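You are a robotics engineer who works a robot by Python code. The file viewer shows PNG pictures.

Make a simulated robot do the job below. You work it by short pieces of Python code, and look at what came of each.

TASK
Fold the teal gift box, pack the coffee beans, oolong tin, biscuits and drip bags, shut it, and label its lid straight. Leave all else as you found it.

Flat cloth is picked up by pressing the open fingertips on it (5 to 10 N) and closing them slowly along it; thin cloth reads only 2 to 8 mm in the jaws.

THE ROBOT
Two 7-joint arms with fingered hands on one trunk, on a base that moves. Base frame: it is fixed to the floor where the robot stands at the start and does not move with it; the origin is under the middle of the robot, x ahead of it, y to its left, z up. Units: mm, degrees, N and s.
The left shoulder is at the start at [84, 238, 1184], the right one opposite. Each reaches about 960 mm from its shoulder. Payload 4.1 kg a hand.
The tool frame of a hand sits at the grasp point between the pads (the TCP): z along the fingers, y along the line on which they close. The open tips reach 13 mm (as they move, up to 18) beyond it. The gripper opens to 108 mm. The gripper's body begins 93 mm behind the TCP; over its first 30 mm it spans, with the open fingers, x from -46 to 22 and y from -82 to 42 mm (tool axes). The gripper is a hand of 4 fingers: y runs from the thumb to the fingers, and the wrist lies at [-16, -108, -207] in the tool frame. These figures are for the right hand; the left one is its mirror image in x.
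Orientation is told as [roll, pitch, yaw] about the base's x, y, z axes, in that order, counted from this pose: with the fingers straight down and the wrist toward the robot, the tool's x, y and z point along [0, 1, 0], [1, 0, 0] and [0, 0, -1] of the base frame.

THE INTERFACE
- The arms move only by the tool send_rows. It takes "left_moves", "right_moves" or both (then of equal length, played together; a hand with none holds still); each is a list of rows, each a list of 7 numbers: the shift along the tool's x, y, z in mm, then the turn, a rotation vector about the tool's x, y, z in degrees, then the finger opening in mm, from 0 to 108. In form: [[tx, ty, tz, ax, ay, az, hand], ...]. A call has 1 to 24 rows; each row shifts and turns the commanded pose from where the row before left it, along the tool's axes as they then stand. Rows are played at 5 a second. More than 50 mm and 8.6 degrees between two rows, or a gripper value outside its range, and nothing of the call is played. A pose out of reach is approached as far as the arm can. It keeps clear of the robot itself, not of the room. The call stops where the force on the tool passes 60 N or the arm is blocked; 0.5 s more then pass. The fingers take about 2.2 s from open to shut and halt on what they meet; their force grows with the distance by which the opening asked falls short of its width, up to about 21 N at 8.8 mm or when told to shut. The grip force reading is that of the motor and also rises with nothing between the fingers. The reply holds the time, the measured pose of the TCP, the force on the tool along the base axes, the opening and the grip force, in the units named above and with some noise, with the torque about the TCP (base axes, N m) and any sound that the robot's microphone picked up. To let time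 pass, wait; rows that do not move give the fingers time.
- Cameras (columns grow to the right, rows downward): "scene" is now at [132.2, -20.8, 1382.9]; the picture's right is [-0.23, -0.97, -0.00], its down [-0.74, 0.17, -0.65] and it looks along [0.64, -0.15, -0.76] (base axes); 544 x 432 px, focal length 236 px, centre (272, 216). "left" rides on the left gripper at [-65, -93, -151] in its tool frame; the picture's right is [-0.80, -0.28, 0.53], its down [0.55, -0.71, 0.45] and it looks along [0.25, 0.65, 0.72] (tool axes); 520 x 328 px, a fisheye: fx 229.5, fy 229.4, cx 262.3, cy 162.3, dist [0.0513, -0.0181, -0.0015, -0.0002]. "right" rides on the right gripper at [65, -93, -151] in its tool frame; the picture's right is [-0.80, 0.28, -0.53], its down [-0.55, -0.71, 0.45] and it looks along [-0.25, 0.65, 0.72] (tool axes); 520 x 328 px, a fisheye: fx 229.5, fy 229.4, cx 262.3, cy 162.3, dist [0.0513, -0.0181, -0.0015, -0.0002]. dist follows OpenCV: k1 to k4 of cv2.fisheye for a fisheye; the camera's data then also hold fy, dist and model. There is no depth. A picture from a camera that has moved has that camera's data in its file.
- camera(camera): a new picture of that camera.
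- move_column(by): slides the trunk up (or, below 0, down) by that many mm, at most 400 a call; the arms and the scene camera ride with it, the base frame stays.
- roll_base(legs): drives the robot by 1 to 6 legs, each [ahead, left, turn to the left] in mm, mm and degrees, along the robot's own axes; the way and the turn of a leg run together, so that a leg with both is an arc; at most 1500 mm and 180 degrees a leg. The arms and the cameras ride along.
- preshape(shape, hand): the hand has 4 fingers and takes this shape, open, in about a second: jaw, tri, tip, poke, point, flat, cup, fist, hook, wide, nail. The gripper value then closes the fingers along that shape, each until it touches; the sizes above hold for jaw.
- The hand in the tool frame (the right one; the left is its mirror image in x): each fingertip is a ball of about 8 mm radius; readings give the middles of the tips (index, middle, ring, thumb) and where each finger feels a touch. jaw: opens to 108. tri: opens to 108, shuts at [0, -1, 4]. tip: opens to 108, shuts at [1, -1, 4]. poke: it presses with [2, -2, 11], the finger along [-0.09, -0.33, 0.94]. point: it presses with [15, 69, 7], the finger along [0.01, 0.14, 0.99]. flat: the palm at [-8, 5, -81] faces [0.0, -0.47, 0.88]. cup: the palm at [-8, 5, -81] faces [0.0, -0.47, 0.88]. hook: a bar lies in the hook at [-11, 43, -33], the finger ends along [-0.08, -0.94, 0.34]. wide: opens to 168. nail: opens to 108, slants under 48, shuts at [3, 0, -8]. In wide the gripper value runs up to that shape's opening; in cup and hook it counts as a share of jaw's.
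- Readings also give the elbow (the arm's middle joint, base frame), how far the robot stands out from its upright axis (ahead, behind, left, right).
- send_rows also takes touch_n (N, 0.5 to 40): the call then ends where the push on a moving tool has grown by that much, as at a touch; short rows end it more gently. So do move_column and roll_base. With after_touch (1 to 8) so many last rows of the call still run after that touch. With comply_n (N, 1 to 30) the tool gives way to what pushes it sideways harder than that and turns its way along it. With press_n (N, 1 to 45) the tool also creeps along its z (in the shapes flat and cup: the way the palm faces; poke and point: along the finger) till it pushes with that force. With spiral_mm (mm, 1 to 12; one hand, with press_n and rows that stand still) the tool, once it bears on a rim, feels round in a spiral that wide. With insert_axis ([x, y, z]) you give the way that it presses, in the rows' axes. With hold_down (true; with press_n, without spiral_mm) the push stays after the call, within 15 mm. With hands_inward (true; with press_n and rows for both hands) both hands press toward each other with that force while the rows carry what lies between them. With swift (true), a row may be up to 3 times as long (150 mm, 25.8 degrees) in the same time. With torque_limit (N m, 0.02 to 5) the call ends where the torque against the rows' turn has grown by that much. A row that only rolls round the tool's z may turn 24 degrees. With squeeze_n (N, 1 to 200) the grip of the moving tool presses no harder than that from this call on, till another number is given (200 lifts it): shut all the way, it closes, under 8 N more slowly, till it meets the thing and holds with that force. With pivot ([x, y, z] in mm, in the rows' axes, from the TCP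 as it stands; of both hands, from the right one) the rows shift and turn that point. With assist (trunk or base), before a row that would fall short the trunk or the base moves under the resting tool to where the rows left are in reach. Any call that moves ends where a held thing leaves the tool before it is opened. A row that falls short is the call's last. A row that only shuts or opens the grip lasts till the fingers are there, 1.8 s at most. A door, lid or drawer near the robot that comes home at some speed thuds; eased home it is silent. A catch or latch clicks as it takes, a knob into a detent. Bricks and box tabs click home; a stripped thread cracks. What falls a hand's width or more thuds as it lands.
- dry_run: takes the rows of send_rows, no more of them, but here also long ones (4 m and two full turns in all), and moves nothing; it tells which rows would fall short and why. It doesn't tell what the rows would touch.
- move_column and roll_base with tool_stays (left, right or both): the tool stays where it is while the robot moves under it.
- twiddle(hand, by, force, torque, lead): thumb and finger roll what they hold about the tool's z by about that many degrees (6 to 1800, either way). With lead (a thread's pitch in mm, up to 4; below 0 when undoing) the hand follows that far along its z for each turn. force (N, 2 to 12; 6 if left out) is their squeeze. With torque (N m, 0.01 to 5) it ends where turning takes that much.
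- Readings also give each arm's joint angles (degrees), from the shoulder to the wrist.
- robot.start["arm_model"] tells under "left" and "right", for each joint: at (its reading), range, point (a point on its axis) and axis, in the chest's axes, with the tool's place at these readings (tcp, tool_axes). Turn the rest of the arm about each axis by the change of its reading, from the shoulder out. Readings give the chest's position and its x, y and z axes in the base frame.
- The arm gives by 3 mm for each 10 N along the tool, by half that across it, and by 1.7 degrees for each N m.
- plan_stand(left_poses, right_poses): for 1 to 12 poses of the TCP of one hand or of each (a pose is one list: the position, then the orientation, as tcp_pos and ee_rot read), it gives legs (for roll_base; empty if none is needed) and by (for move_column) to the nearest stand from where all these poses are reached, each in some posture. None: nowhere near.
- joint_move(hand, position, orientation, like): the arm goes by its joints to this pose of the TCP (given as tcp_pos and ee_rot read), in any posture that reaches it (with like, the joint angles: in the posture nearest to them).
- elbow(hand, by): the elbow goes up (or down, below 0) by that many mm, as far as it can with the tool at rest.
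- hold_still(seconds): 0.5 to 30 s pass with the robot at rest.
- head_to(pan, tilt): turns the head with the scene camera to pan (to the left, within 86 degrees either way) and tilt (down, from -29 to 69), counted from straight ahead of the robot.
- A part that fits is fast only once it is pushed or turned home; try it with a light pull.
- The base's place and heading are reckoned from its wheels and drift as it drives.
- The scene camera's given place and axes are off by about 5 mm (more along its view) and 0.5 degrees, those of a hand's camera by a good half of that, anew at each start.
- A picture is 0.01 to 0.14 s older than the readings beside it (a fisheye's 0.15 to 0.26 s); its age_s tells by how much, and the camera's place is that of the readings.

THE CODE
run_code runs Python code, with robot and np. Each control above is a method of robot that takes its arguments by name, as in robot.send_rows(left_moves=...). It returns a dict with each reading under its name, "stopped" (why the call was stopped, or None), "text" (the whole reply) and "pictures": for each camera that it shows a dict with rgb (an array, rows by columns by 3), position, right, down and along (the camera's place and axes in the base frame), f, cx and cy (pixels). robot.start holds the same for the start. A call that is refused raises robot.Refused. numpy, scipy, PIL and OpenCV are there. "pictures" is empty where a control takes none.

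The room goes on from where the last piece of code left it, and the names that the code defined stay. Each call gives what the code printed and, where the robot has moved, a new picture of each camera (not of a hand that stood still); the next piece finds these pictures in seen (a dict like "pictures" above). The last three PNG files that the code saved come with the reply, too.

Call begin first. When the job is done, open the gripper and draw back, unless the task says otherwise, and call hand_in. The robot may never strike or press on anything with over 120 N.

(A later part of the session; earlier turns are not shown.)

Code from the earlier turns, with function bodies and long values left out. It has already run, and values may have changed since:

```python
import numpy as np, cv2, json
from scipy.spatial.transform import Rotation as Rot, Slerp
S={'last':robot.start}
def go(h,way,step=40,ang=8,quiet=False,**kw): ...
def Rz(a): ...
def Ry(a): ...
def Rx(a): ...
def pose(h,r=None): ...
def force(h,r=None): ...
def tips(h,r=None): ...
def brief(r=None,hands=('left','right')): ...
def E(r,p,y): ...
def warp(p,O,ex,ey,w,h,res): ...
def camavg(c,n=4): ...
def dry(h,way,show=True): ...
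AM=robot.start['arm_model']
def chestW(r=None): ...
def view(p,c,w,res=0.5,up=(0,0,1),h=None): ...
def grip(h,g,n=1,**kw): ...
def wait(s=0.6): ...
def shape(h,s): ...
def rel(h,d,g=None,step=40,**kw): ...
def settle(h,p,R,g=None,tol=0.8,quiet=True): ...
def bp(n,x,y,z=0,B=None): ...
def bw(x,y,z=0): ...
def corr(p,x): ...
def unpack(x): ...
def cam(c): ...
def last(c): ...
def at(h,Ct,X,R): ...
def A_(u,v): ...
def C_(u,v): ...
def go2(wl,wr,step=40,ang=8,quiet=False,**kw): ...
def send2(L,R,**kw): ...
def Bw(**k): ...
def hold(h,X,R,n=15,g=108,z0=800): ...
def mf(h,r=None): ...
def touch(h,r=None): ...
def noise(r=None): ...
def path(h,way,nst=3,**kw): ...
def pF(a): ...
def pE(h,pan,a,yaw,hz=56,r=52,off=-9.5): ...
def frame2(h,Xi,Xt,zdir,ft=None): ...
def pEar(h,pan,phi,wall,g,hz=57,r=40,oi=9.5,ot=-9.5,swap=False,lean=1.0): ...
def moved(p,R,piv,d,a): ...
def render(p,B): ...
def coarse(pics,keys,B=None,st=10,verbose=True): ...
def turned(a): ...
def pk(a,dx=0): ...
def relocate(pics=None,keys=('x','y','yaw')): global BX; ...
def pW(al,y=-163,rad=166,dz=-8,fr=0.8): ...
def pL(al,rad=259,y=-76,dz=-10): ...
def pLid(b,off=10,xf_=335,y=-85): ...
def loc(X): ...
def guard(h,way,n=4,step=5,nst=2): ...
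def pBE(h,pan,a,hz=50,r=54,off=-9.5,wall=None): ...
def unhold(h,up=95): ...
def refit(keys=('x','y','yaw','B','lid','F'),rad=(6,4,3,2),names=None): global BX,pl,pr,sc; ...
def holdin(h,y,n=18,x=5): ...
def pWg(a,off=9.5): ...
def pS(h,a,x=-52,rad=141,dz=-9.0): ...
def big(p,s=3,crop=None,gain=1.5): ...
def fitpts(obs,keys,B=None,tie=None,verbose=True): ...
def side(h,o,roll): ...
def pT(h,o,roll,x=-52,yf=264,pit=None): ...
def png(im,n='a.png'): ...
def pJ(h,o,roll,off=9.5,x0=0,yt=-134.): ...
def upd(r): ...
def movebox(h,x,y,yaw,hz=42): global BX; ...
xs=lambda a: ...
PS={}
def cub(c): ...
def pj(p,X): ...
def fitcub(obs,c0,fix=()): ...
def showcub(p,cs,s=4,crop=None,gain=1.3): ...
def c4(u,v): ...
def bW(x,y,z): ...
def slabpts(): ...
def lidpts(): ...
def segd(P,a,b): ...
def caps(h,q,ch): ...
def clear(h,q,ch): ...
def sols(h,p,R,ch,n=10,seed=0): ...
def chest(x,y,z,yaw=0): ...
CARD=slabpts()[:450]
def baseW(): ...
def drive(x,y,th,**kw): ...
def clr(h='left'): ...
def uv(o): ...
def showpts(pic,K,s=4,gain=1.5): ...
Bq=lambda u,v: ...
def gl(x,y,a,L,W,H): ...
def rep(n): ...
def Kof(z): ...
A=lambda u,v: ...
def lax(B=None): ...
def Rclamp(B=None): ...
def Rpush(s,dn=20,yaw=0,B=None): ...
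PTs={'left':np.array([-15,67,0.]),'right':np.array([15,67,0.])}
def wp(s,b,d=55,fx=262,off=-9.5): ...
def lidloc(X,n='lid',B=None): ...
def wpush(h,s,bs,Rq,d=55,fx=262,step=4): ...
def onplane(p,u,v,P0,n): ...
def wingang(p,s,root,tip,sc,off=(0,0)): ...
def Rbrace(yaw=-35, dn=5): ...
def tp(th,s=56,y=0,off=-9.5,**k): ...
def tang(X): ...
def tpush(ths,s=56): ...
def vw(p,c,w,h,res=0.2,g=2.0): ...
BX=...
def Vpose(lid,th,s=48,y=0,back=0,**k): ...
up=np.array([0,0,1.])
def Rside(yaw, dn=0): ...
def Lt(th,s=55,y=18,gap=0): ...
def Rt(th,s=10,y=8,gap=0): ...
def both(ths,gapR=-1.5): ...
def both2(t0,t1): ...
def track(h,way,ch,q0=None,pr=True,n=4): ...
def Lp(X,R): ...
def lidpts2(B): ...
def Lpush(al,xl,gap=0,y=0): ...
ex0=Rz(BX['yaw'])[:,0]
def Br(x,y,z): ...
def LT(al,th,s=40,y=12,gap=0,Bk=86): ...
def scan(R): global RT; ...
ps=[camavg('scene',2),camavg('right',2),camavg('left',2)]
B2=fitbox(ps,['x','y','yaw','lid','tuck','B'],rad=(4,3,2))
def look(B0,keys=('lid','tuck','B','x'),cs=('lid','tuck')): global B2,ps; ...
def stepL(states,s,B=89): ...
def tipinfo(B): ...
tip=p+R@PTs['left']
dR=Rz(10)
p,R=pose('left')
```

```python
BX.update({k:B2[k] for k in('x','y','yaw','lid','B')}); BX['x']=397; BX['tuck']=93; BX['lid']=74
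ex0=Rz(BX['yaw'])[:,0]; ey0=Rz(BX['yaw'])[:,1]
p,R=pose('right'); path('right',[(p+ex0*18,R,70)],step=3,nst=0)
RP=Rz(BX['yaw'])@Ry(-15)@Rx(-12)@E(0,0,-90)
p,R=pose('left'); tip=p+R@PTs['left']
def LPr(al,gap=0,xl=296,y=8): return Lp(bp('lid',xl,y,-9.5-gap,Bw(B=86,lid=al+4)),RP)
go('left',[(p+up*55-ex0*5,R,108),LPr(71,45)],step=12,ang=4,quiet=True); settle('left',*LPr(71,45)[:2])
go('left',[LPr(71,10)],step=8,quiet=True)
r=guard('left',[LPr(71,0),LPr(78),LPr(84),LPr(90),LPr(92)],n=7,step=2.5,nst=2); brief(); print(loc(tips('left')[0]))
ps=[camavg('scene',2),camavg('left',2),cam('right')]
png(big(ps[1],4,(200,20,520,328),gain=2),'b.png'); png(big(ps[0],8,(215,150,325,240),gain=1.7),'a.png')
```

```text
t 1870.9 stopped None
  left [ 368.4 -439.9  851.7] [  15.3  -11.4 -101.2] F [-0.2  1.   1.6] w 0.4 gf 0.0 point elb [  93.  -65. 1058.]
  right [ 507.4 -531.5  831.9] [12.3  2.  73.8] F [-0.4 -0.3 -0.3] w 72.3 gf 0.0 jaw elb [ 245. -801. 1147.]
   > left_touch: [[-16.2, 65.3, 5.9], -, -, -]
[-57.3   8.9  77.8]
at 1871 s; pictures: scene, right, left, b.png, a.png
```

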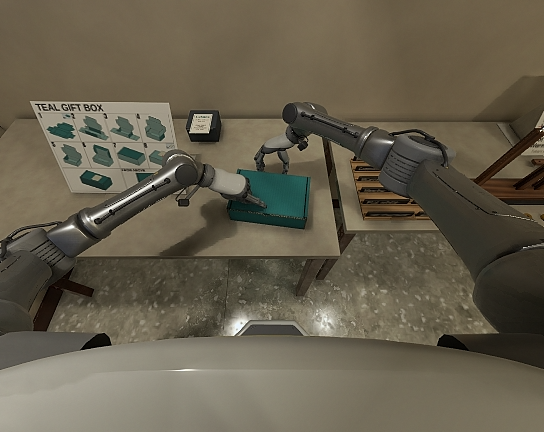

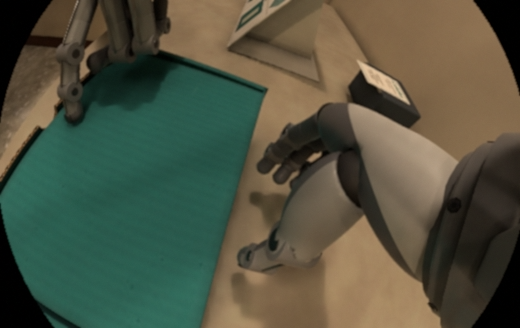

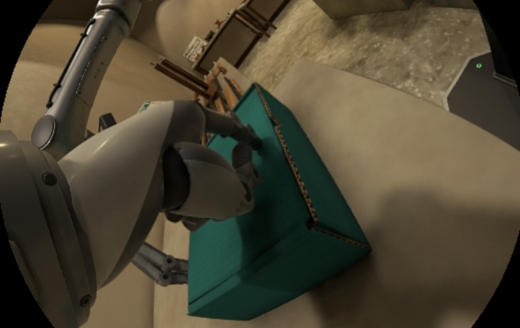

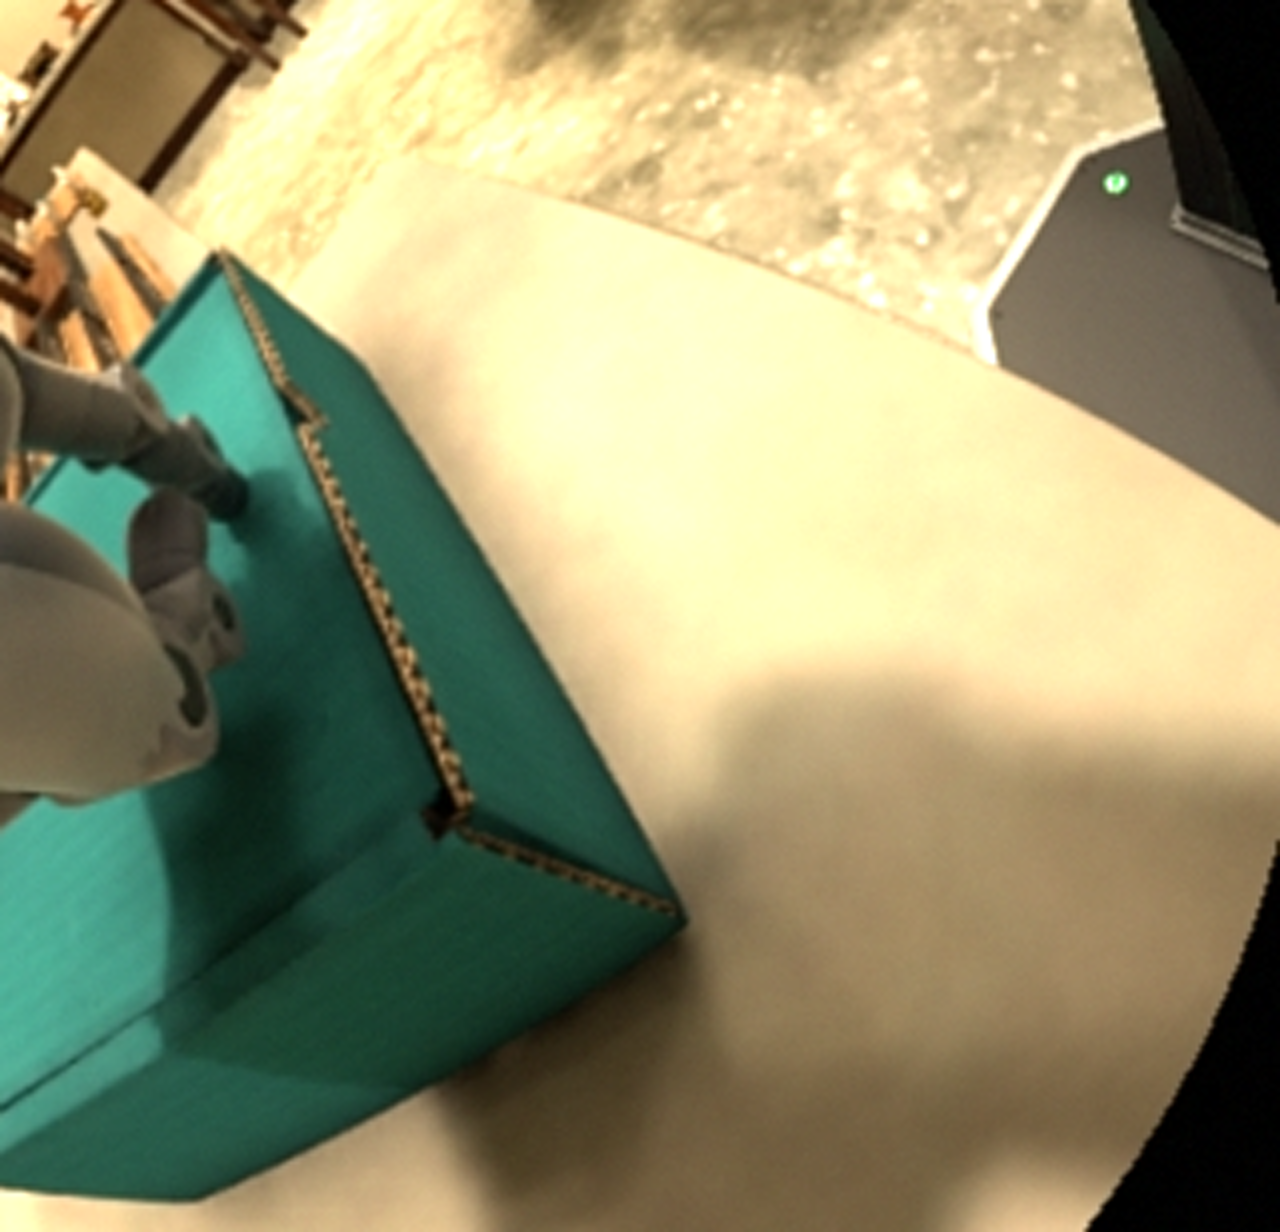

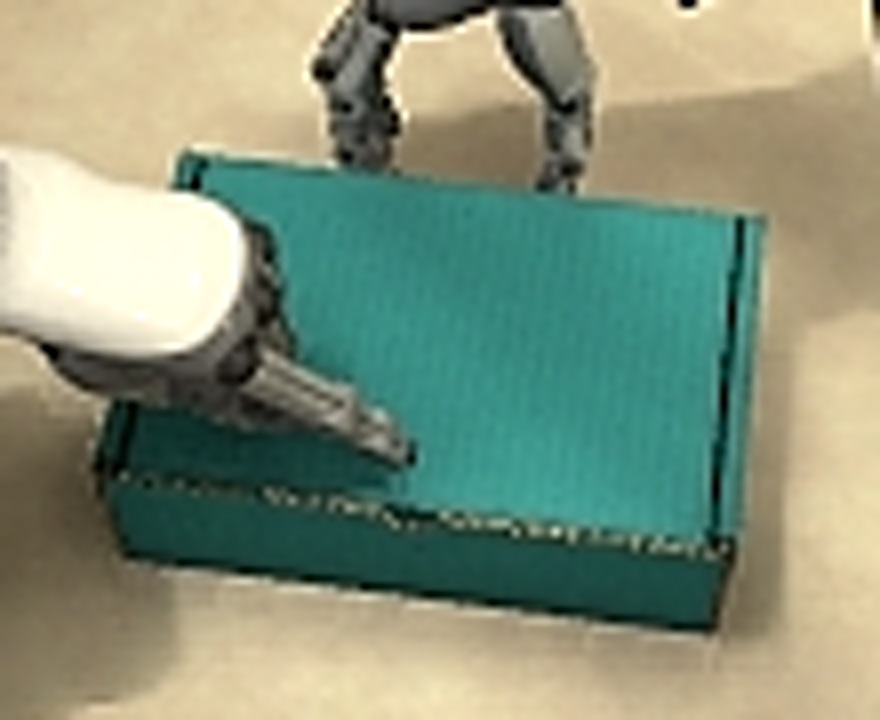

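```python
p,R=pose('left')
r=guard('left',[(p-up*7,R,108)],n=5,step=1,nst=2); brief(r,('left',)); print(loc(tips('left')[0]))
wait(3); r=S['last']; print(force('left',r),loc(tips('left')[0]))
p,R=pose('left')
for dz in(3,3,3,3):
    rel('left',[0,0,dz],quiet=True,step=1.5); wait(0.6); print(loc(tips('left')[0]),force('left').round(1),touch('left'))
rel('left',[0,0,30],quiet=True,step=8); wait(2)
ps=[camavg('scene',2),camavg('left',2),cam('right')]
png(big(ps[1],4,(200,20,520,328),gain=2),'b.png'); png(big(ps[0],8,(215,150,325,240),gain=1.7),'a.png')
```

```text
STOP stopped in row 6 (left hand): the force on the tool changed by as much as was asked; the commanded pose now lies on the row's line, as far along as the tool got
t 1872.6 stopped stopped in row 6 (left hand): the force on the tool changed by as much as was asked; the commanded pose now lies on the row's line, as far along as the tool got
  left [ 368.5 -440.3  850.4] [  15.1  -12.3 -101. ] F [0.4 0.4 4.1] w 0.4 gf 0.1 point elb [  93.  -69. 1054.]
   > left_touch: [[-15.7, 66.8, 4.8], -, -, -]
[-57.3   7.7  79.6]
[-0.64  0.63  2.1 ] [-56.1   7.2  78.3]
[-57.    9.7  78. ] [-0.6 -1.4  0.5] left_touch: [[-17.1, 64.2, 7.3], -, -, -]
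[-57.4   8.3  83.5] [ 0.1  0.2 -0.1] None
[-57.2   7.   85.7] [-0.5 -0.3 -0.1] None
[-56.6   7.   89. ] [ 0.5 -0.1 -0.4] None
at 1884 s; pictures: scene, left, b.png, a.png
```

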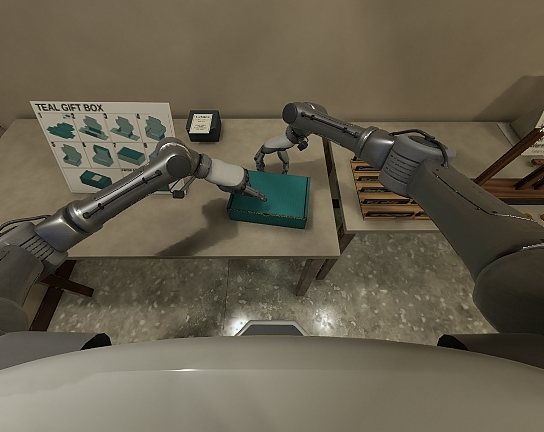

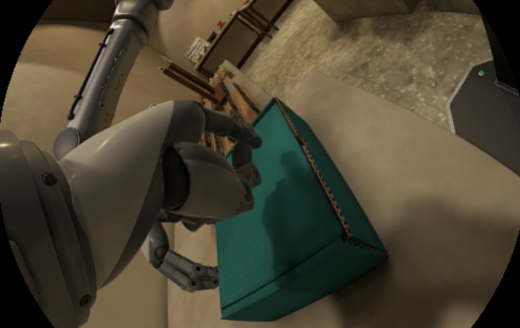

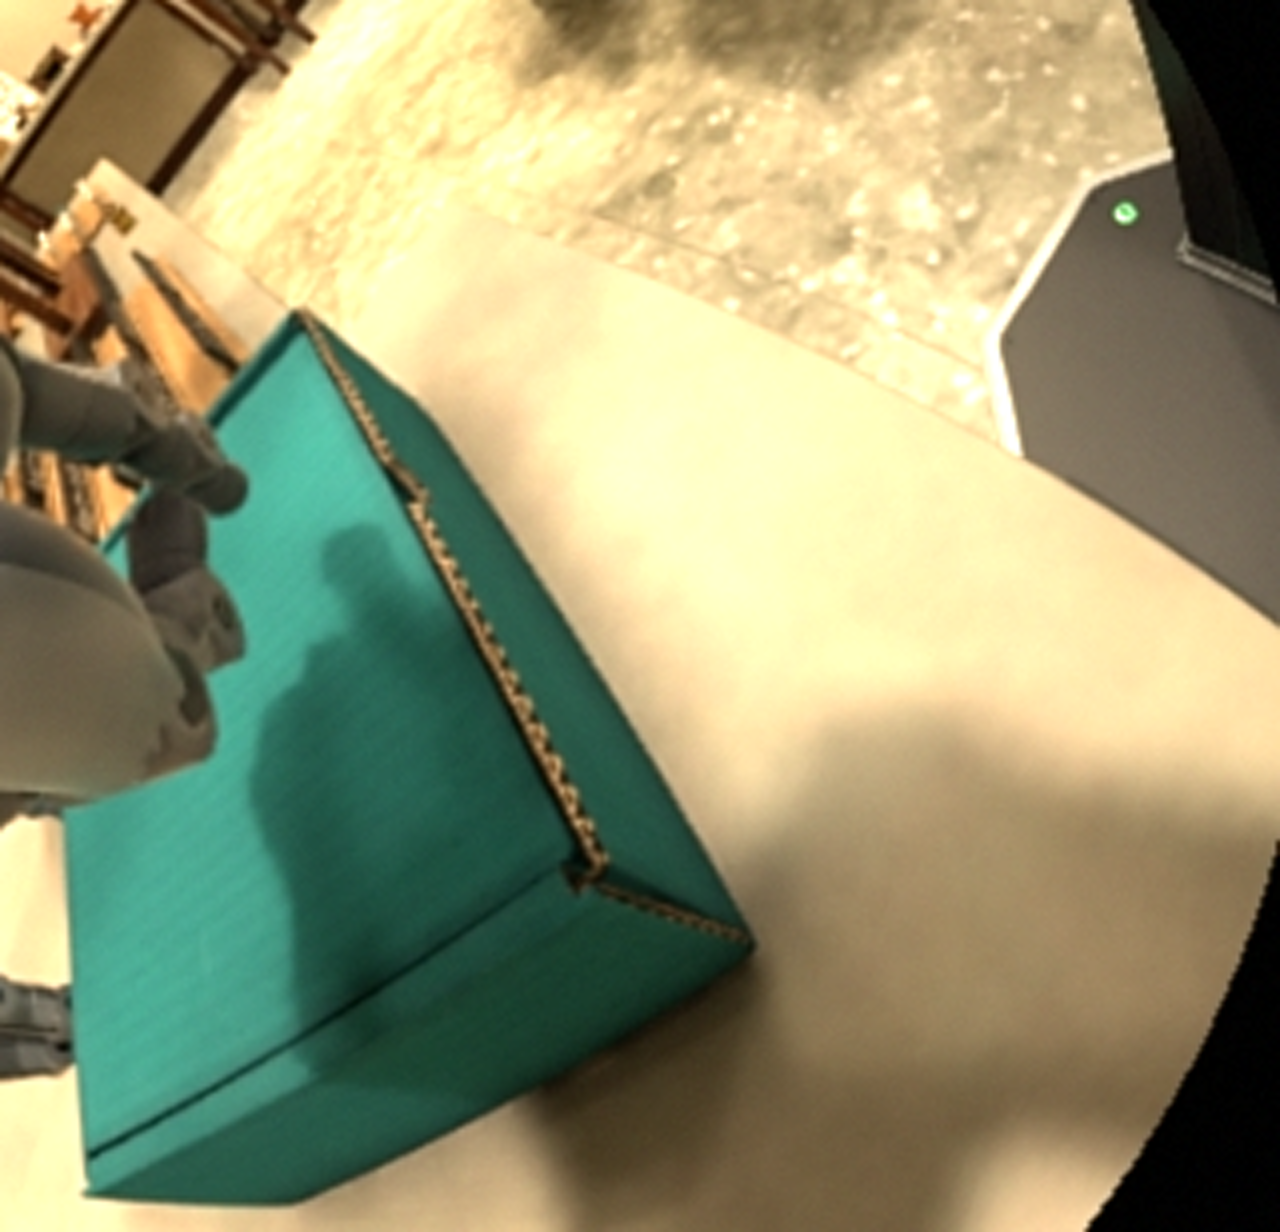

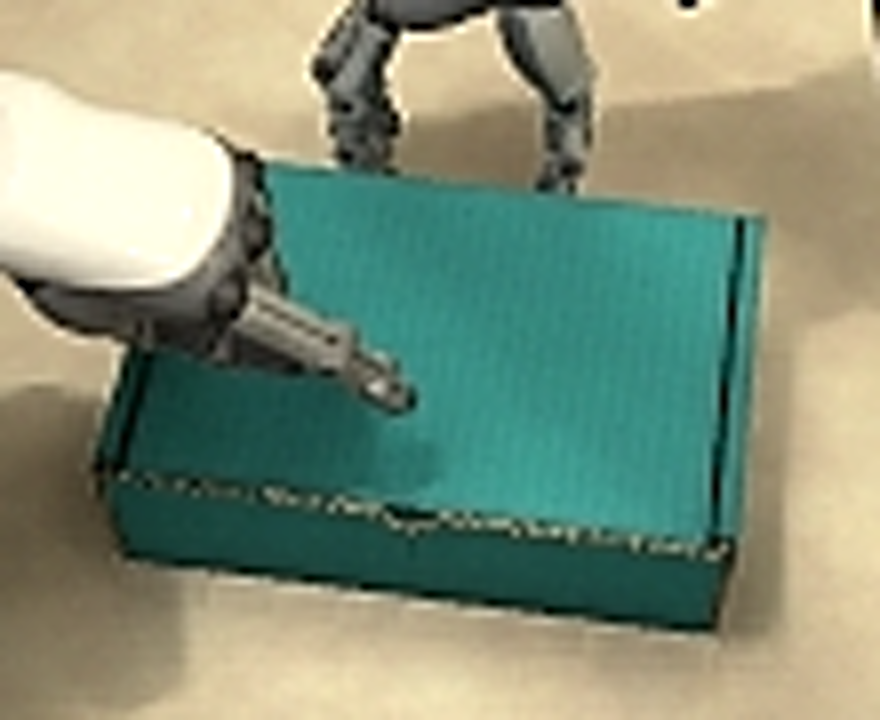

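```python
BX.update(lid=95,B=87,tuck=86)
p,R=pose('right'); go('right',[(p+ex0*10+up*150,R,70)],step=20,quiet=True)
p,R=pose('left'); go('left',[(p+up*70+ey0*60,R,108)],step=20,quiet=True)
print(PS.keys())
for k in('card1','card2'):
    q=PS[k]; print(type(q), q['position'] if isinstance(q,dict) else len(q))
png(big(PS['card1'],3,gain=1.2),'a.png'); png(big(PS['card2'],3,gain=1.2),'b.png')
```

```text
dict_keys(['l0', 'l1', 'l2', 'l3', 'l4', 'l5', 'card1', 'card2', 't0', 't1', 'b0', 'b1', 'b2', 'b3', 'in1', 'd0', 'd1'])
<class 'dict'> [ 316.72 -229.27 1003.89]
<class 'dict'> [ 316.48 -229.09  959.38]
at 1888 s; pictures: scene, right, left, a.png, b.png
```

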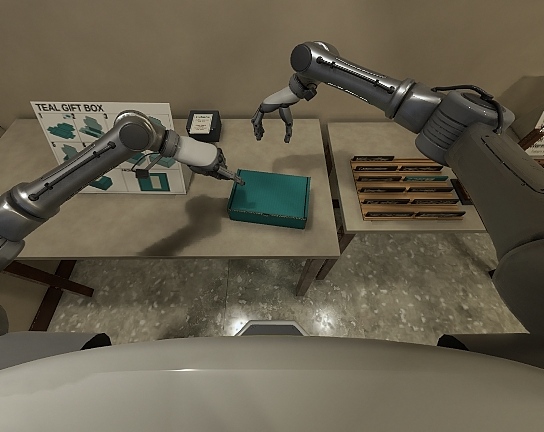

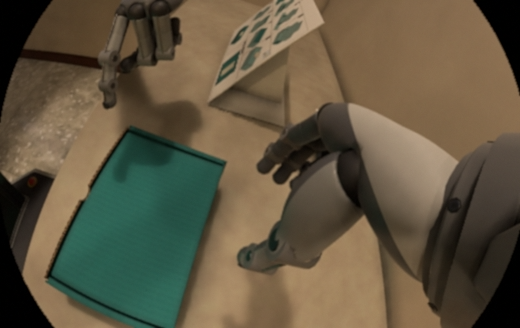

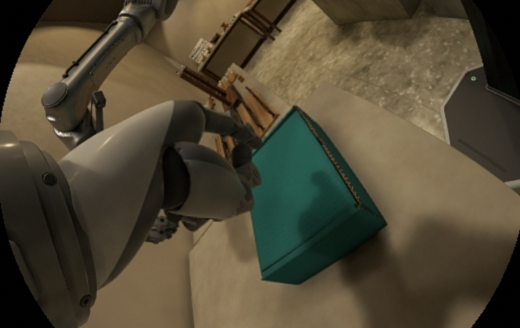

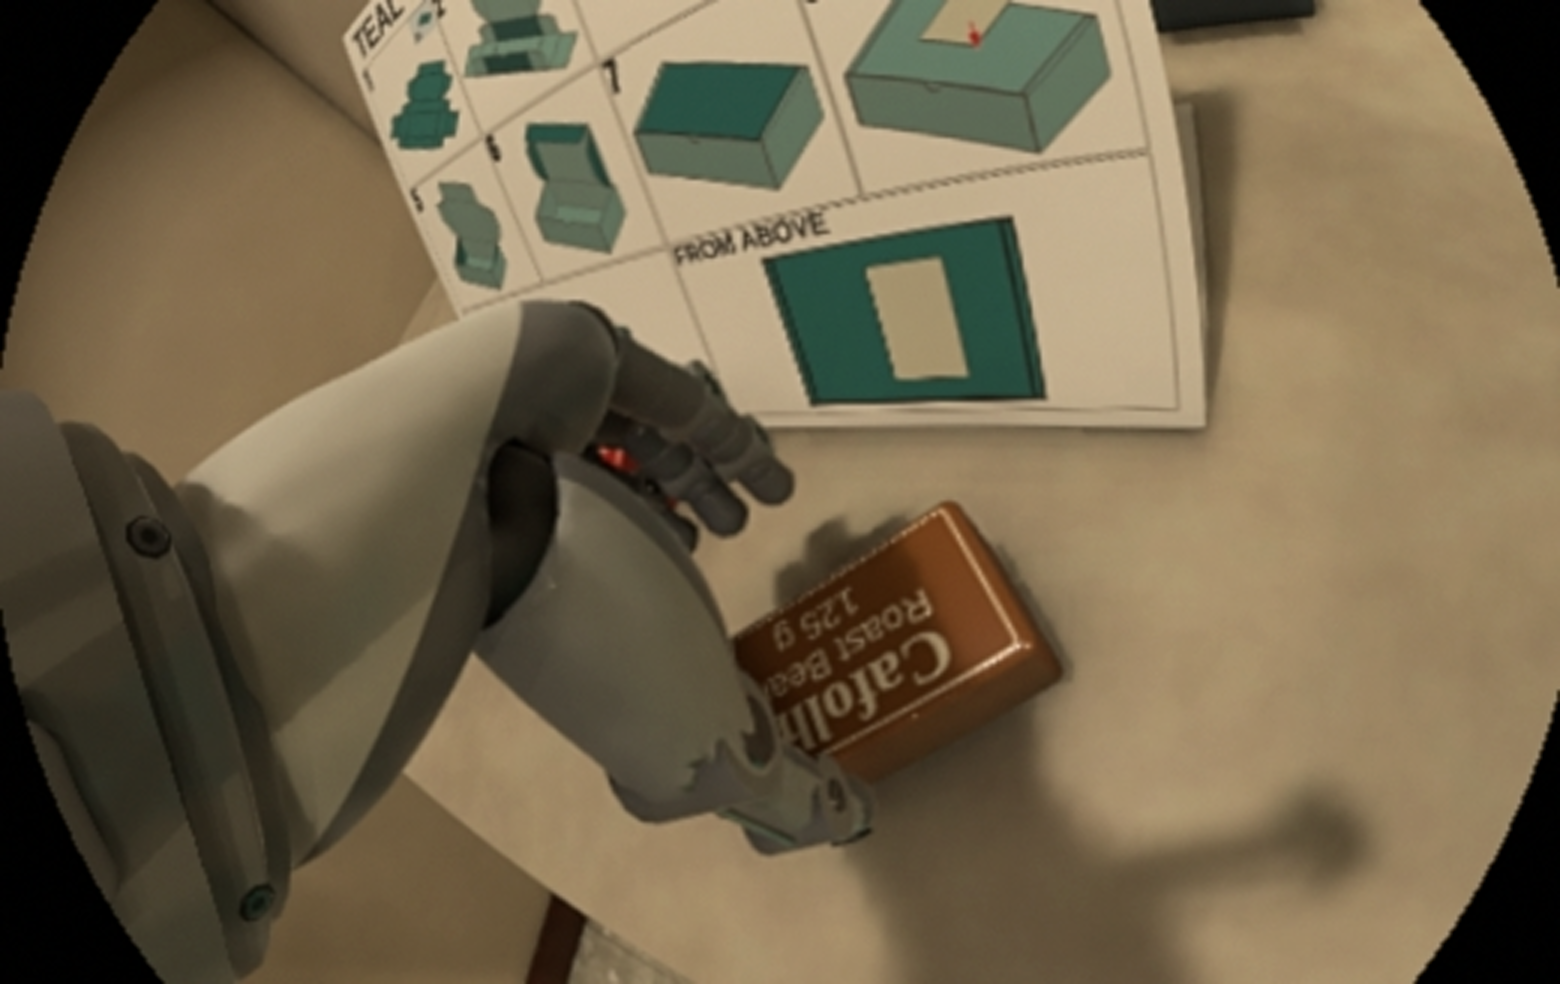

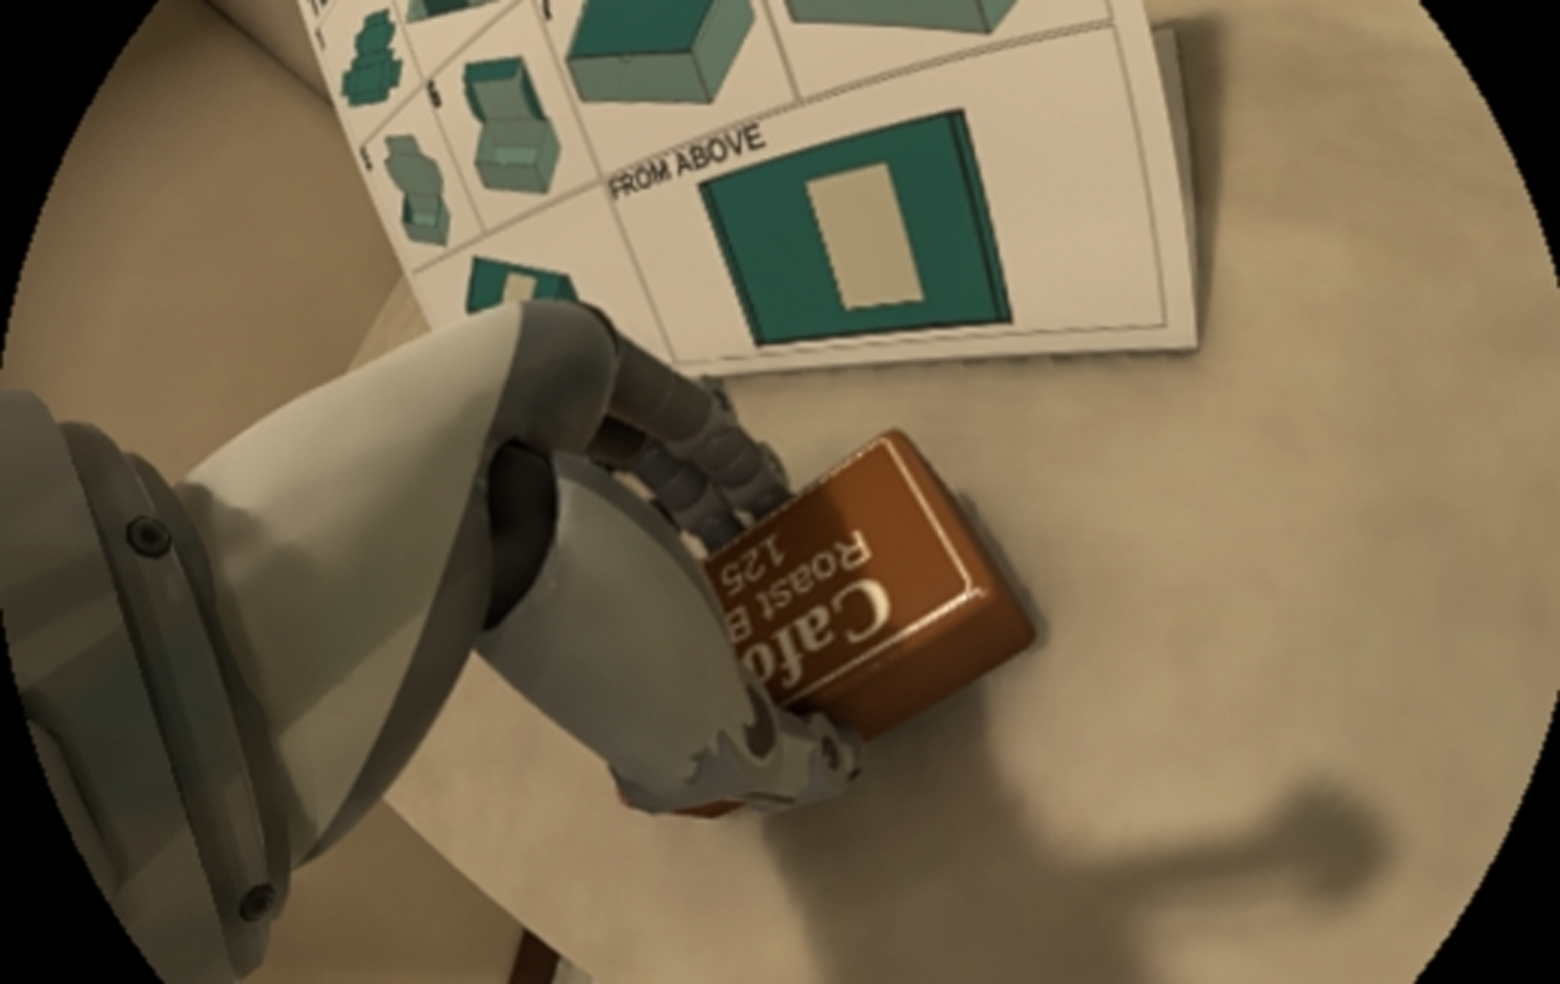

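```python
print(CARD.min(0),CARD.max(0))
c0_=np.array([447,205,782.]); eu=np.array([0,-1.,0]); ev=np.array([153,0,266.]); L_=np.linalg.norm(ev); ev/=L_
for k,n in(('card1','a.png'),('card2','b.png')):
    im=warp(PS[k],c0_+ev*190-eu*5,eu,-ev,450,200,0.25); png(np.ascontiguousarray(np.clip(im*1.2,0,255).astype(np.uint8)),n)
```

```text
[ 447. -227.  780.] [ 600.  207. 1048.]
at 1888 s; pictures: a.png, b.png
```

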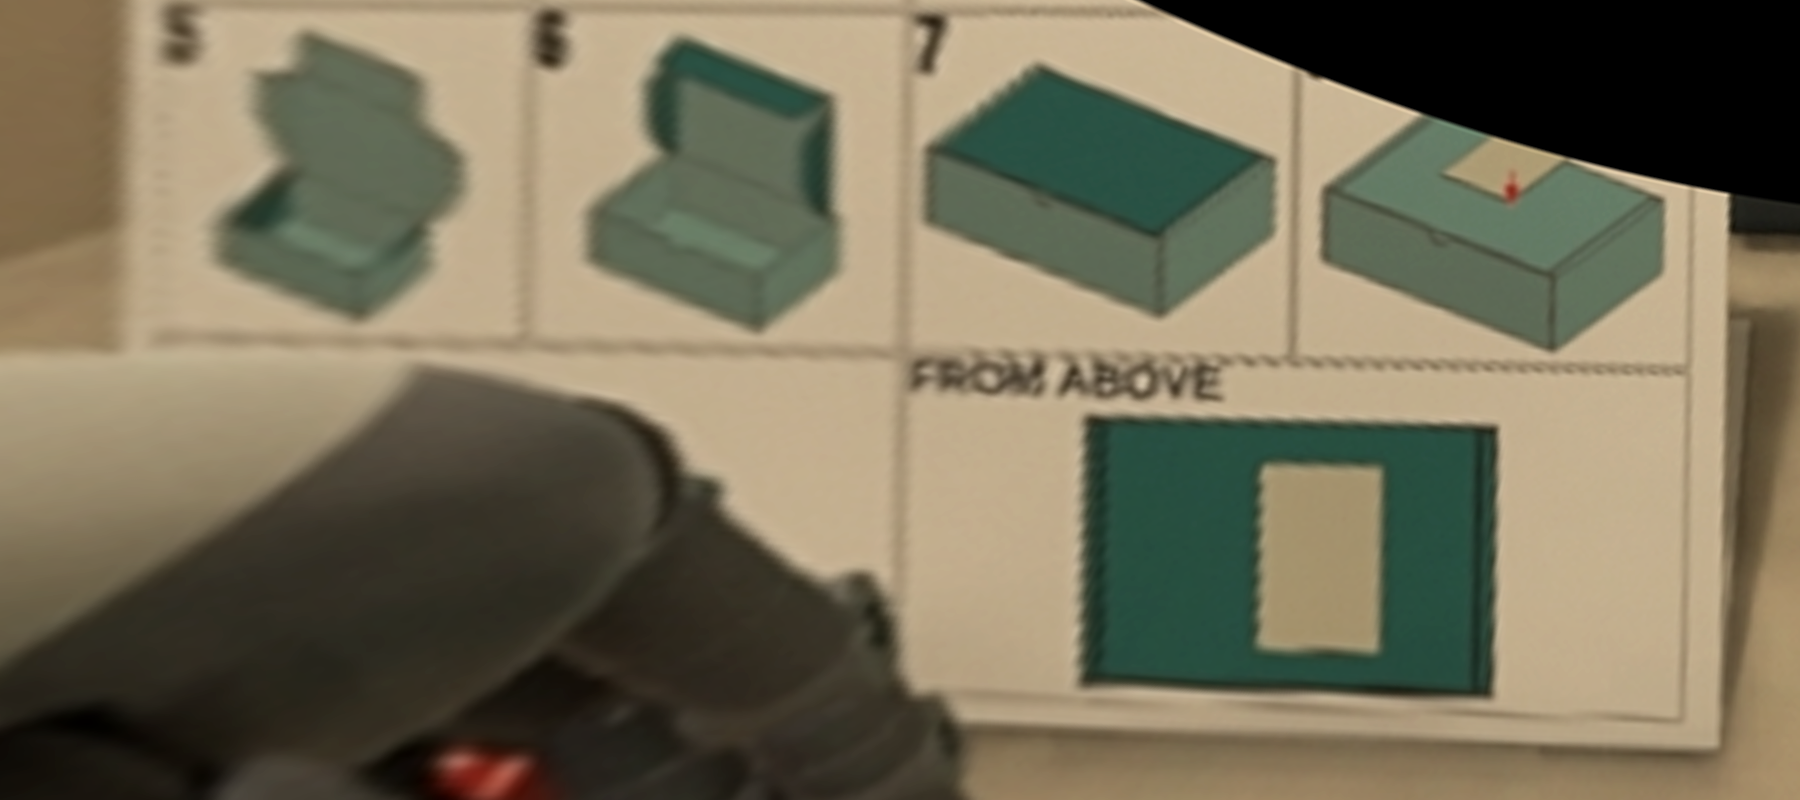

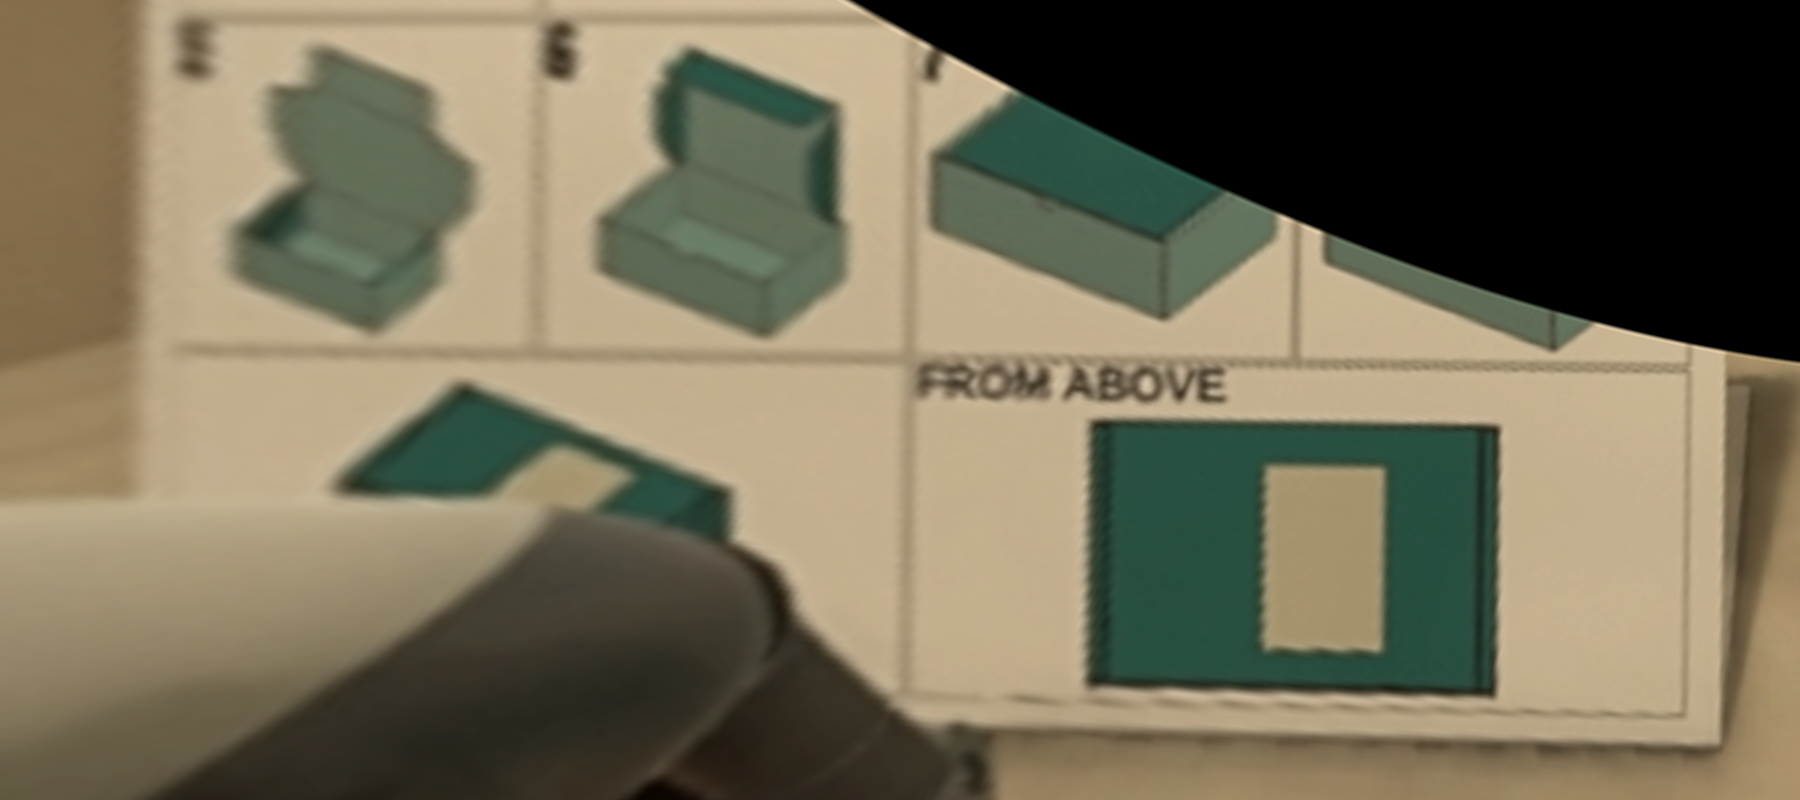

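```python
LIDP=np.array([bw(x,y,75) for x in np.linspace(-82,85,10) for y in np.linspace(-126,126,14)])
def Rup(h,tau=0,lab=0):
    # right hand palm up; heading h relative to the label's long axis; label axis heading lab, sloping down tau
    z=np.array([1.,0,0]); y=np.array([0,0,-1.]); R=np.stack([np.cross(y,z),y,z],1)
    return Rz(lab)@Ry(tau)@Rz(h)@R
print(np.array(AM['right']['range']).T)
c0,Rc=chestW(); print(c0)
for h in(20,30):
    for (bx,by,cz) in((-140,-330,1280),(-100,-400,1280)):
        ch=(np.array([bx+8,by,cz]),np.eye(3))
        s=sols('right',[694,-262,856],Rup(h),ch,n=12)
        print(h,bx,by,[(round(c),q.round().tolist()) for c,q in s[:3]])
for h in(20,30):
    for (bx,by,cz) in((-190,-520,1300),(-230,-480,1300)):
        ch=(np.array([bx+8,by,cz]),np.eye(3))
        s=sols('right',bw(-42,-30,112),Rup(h,22,BX['yaw']),ch,n=12)
        print('place',h,bx,by,[(round(c),q.round().tolist()) for c,q in s[:3]])
print(S['last']['right_joint angles'])
```

```text
[[ -66.  -23. -147.    2. -164. -115. -172.]
 [ 170.  147.  147.  144.  164.  115.  172.]]
[-180.91 -521.05 1299.7 ]
20 -140 -330 [(21, [43.0, -3.0, -43.0, 47.0, -5.0, -34.0, -136.0]), (21, [65.0, 11.0, -103.0, 51.0, 7.0, -29.0, -77.0]), (21, [63.0, 11.0, -98.0, 51.0, 6.0, -30.0, -83.0])]
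20 -100 -400 [(21, [43.0, -8.0, -49.0, 46.0, -12.0, -38.0, -125.0]), (21, [62.0, 5.0, -95.0, 51.0, 6.0, -38.0, -85.0]), (21, [60.0, 4.0, -92.0, 51.0, 5.0, -38.0, -88.0])]
30 -140 -330 [(48, [41.0, -18.0, 1.0, 49.0, 0.0, -36.0, 166.0]), (48, [56.0, 12.0, -57.0, 41.0, -136.0, 22.0, 15.0]), (48, [69.0, 14.0, -112.0, 48.0, -6.0, -15.0, -63.0])]
30 -100 -400 [(48, [53.0, 5.0, -51.0, 47.0, -156.0, 30.0, 27.0]), (48, [67.0, 9.0, -105.0, 53.0, 3.0, -26.0, -77.0]), (48, [61.0, 9.0, -94.0, 54.0, 5.0, -28.0, -92.0])]
place 20 -190 -520 [(67, [46.0, 34.0, -67.0, 114.0, -153.0, 77.0, 75.0]), (67, [33.0, 30.0, -73.0, 121.0, 10.0, -83.0, -100.0]), (67, [46.0, 35.0, -87.0, 122.0, 13.0, -78.0, -85.0])]
place 20 -230 -480 [(67, [46.0, 40.0, -64.0, 110.0, -148.0, 70.0, 69.0]), (67, [32.0, 34.0, -67.0, 119.0, 14.0, -78.0, -106.0]), (67, [48.0, 41.0, -86.0, 120.0, 17.0, -70.0, -88.0])]
place 30 -190 -520 [(63, [29.0, 33.0, -68.0, 123.0, 13.0, -73.0, -112.0]), (63, [40.0, 38.0, -61.0, 114.0, -149.0, 67.0, 61.0]), (63, [49.0, 41.0, -91.0, 123.0, 12.0, -64.0, -88.0])]
place 30 -230 -480 [(63, [28.0, 37.0, -62.0, 120.0, 19.0, -69.0, -118.0]), (63, [42.0, 43.0, -60.0, 109.0, -143.0, 60.0, 56.0]), (63, [19.0, 28.0, -50.0, 119.0, 17.0, -75.0, -132.0])]
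[69.8, 28.6, -61.4, 69.7, 98.5, -63.4, -25.0]
at 1888 s; pictures: none, as the robot has not moved
```

```python
p,R=pose('left'); go('left',[(p+np.array([-40,110,20]),R,108)],step=25,quiet=True); clr('left')
p,R=pose('right'); go('right',[(p+np.array([-30,-30,30]),R,70)],step=25,quiet=True)
shape('right','tri')
w=[(np.array([480,-540,1020.]),Rup(28,35,0),30)]
print(np.degrees(Rot.from_matrix(pose('right')[1].T@w[0][1]).magnitude()))
dry('right',w); track('right',w,chestW(),n=8)
```

```text
clear card/lid/wall [212. 236. 503.] q [21.7, 66.2, -24.0, 118.5, 106.4, -61.4, -68.5] elbow [  24.   54. 1162.]
136.30768294075475
every row is in reach
right fingertips at the last pose, as now bent (base frame): [[606.0, -378.0, 967.0], [593.0, -365.0, 971.0], [589.0, -380.0, 1063.0], [661.0, -347.0, 1072.0]]
   right [ 480. -540. 1020.] q [  72.   44.  -78.  111.   67.  -58. -116.] err 0.0 clr [324. 199. 325.] elb [ 240. -931. 1258.]
at 1891 s; pictures: scene, right, left
```

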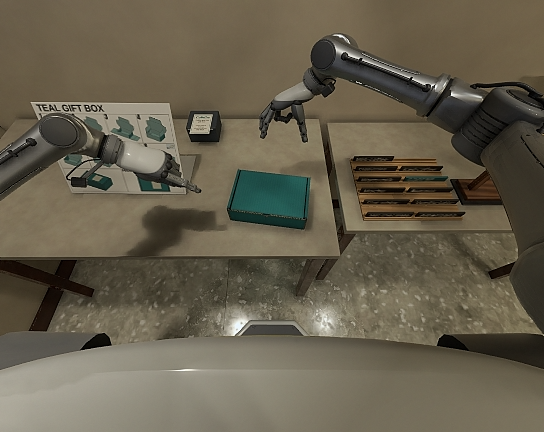

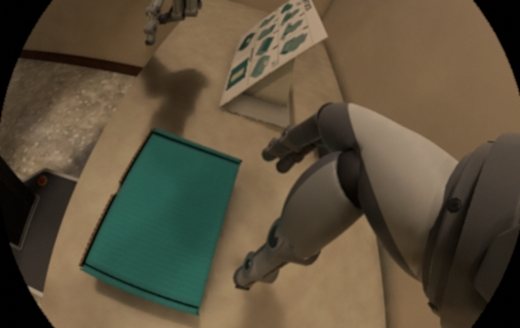

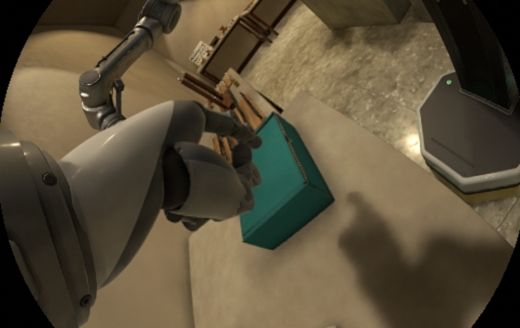

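```python
go('right',w,step=20,ang=6,quiet=True)
w2=[(np.array([440,-500,985.]),Rup(28,0,0),30)]; dry('right',w2)
go('right',w2,step=20,ang=6,quiet=True); settle('right',*w2[0][:2]); clr('right')
for g in(30,20,10,0):
    grip('right',g,1); wait(0.6); print(g,S['last']['right_gripper_width'],S['last']['right_fingertips'],S['last']['right_grip_force'])
ps=[camavg('scene',2),camavg('left',2),cam('right')]
png(view(ps[1],pose('right')[0]-pose('right')[1][:,2]*60,300,0.3),'a.png'); png(big(ps[2],3),'b.png')
print(ps[1]['position'])
```

```text
every row is in reach
right fingertips at the last pose, as now bent (base frame): [[592.0, -343.0, 964.0], [579.0, -330.0, 963.0], [521.0, -364.0, 993.0], [584.0, -336.0, 1009.0]]
   clear card/lid/wall [333. 115. 505.] q [52.3, 35.5, -85.5, 114.6, 0.0, -62.6, -98.2] elbow [ 192. -915. 1122.]
30 31.9 [[8.9, 22.0, 3.4], [-8.8, 22.8, 4.2], [-27.1, -6.5, -60.0], [-0.7, -22.7, 3.6]] 0.0
20 20.4 [[10.2, 16.5, 3.6], [-9.2, 17.2, 4.0], [-27.2, -6.7, -60.6], [-0.8, -19.3, 3.3]] 0.0
10 9.0 [[9.9, 13.4, 5.1], [-10.2, 12.6, 3.8], [-27.2, -8.0, -59.9], [0.1, -13.4, 3.2]] 0.0
0 0.1 [[11.5, 4.9, 5.0], [-11.2, -3.5, -0.5], [-26.7, -7.1, -67.1], [3.0, 0.5, 1.3]] 21.2
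[ 260.89 -136.54 1085.92]
at 1906 s; pictures: scene, right, a.png, b.png
```

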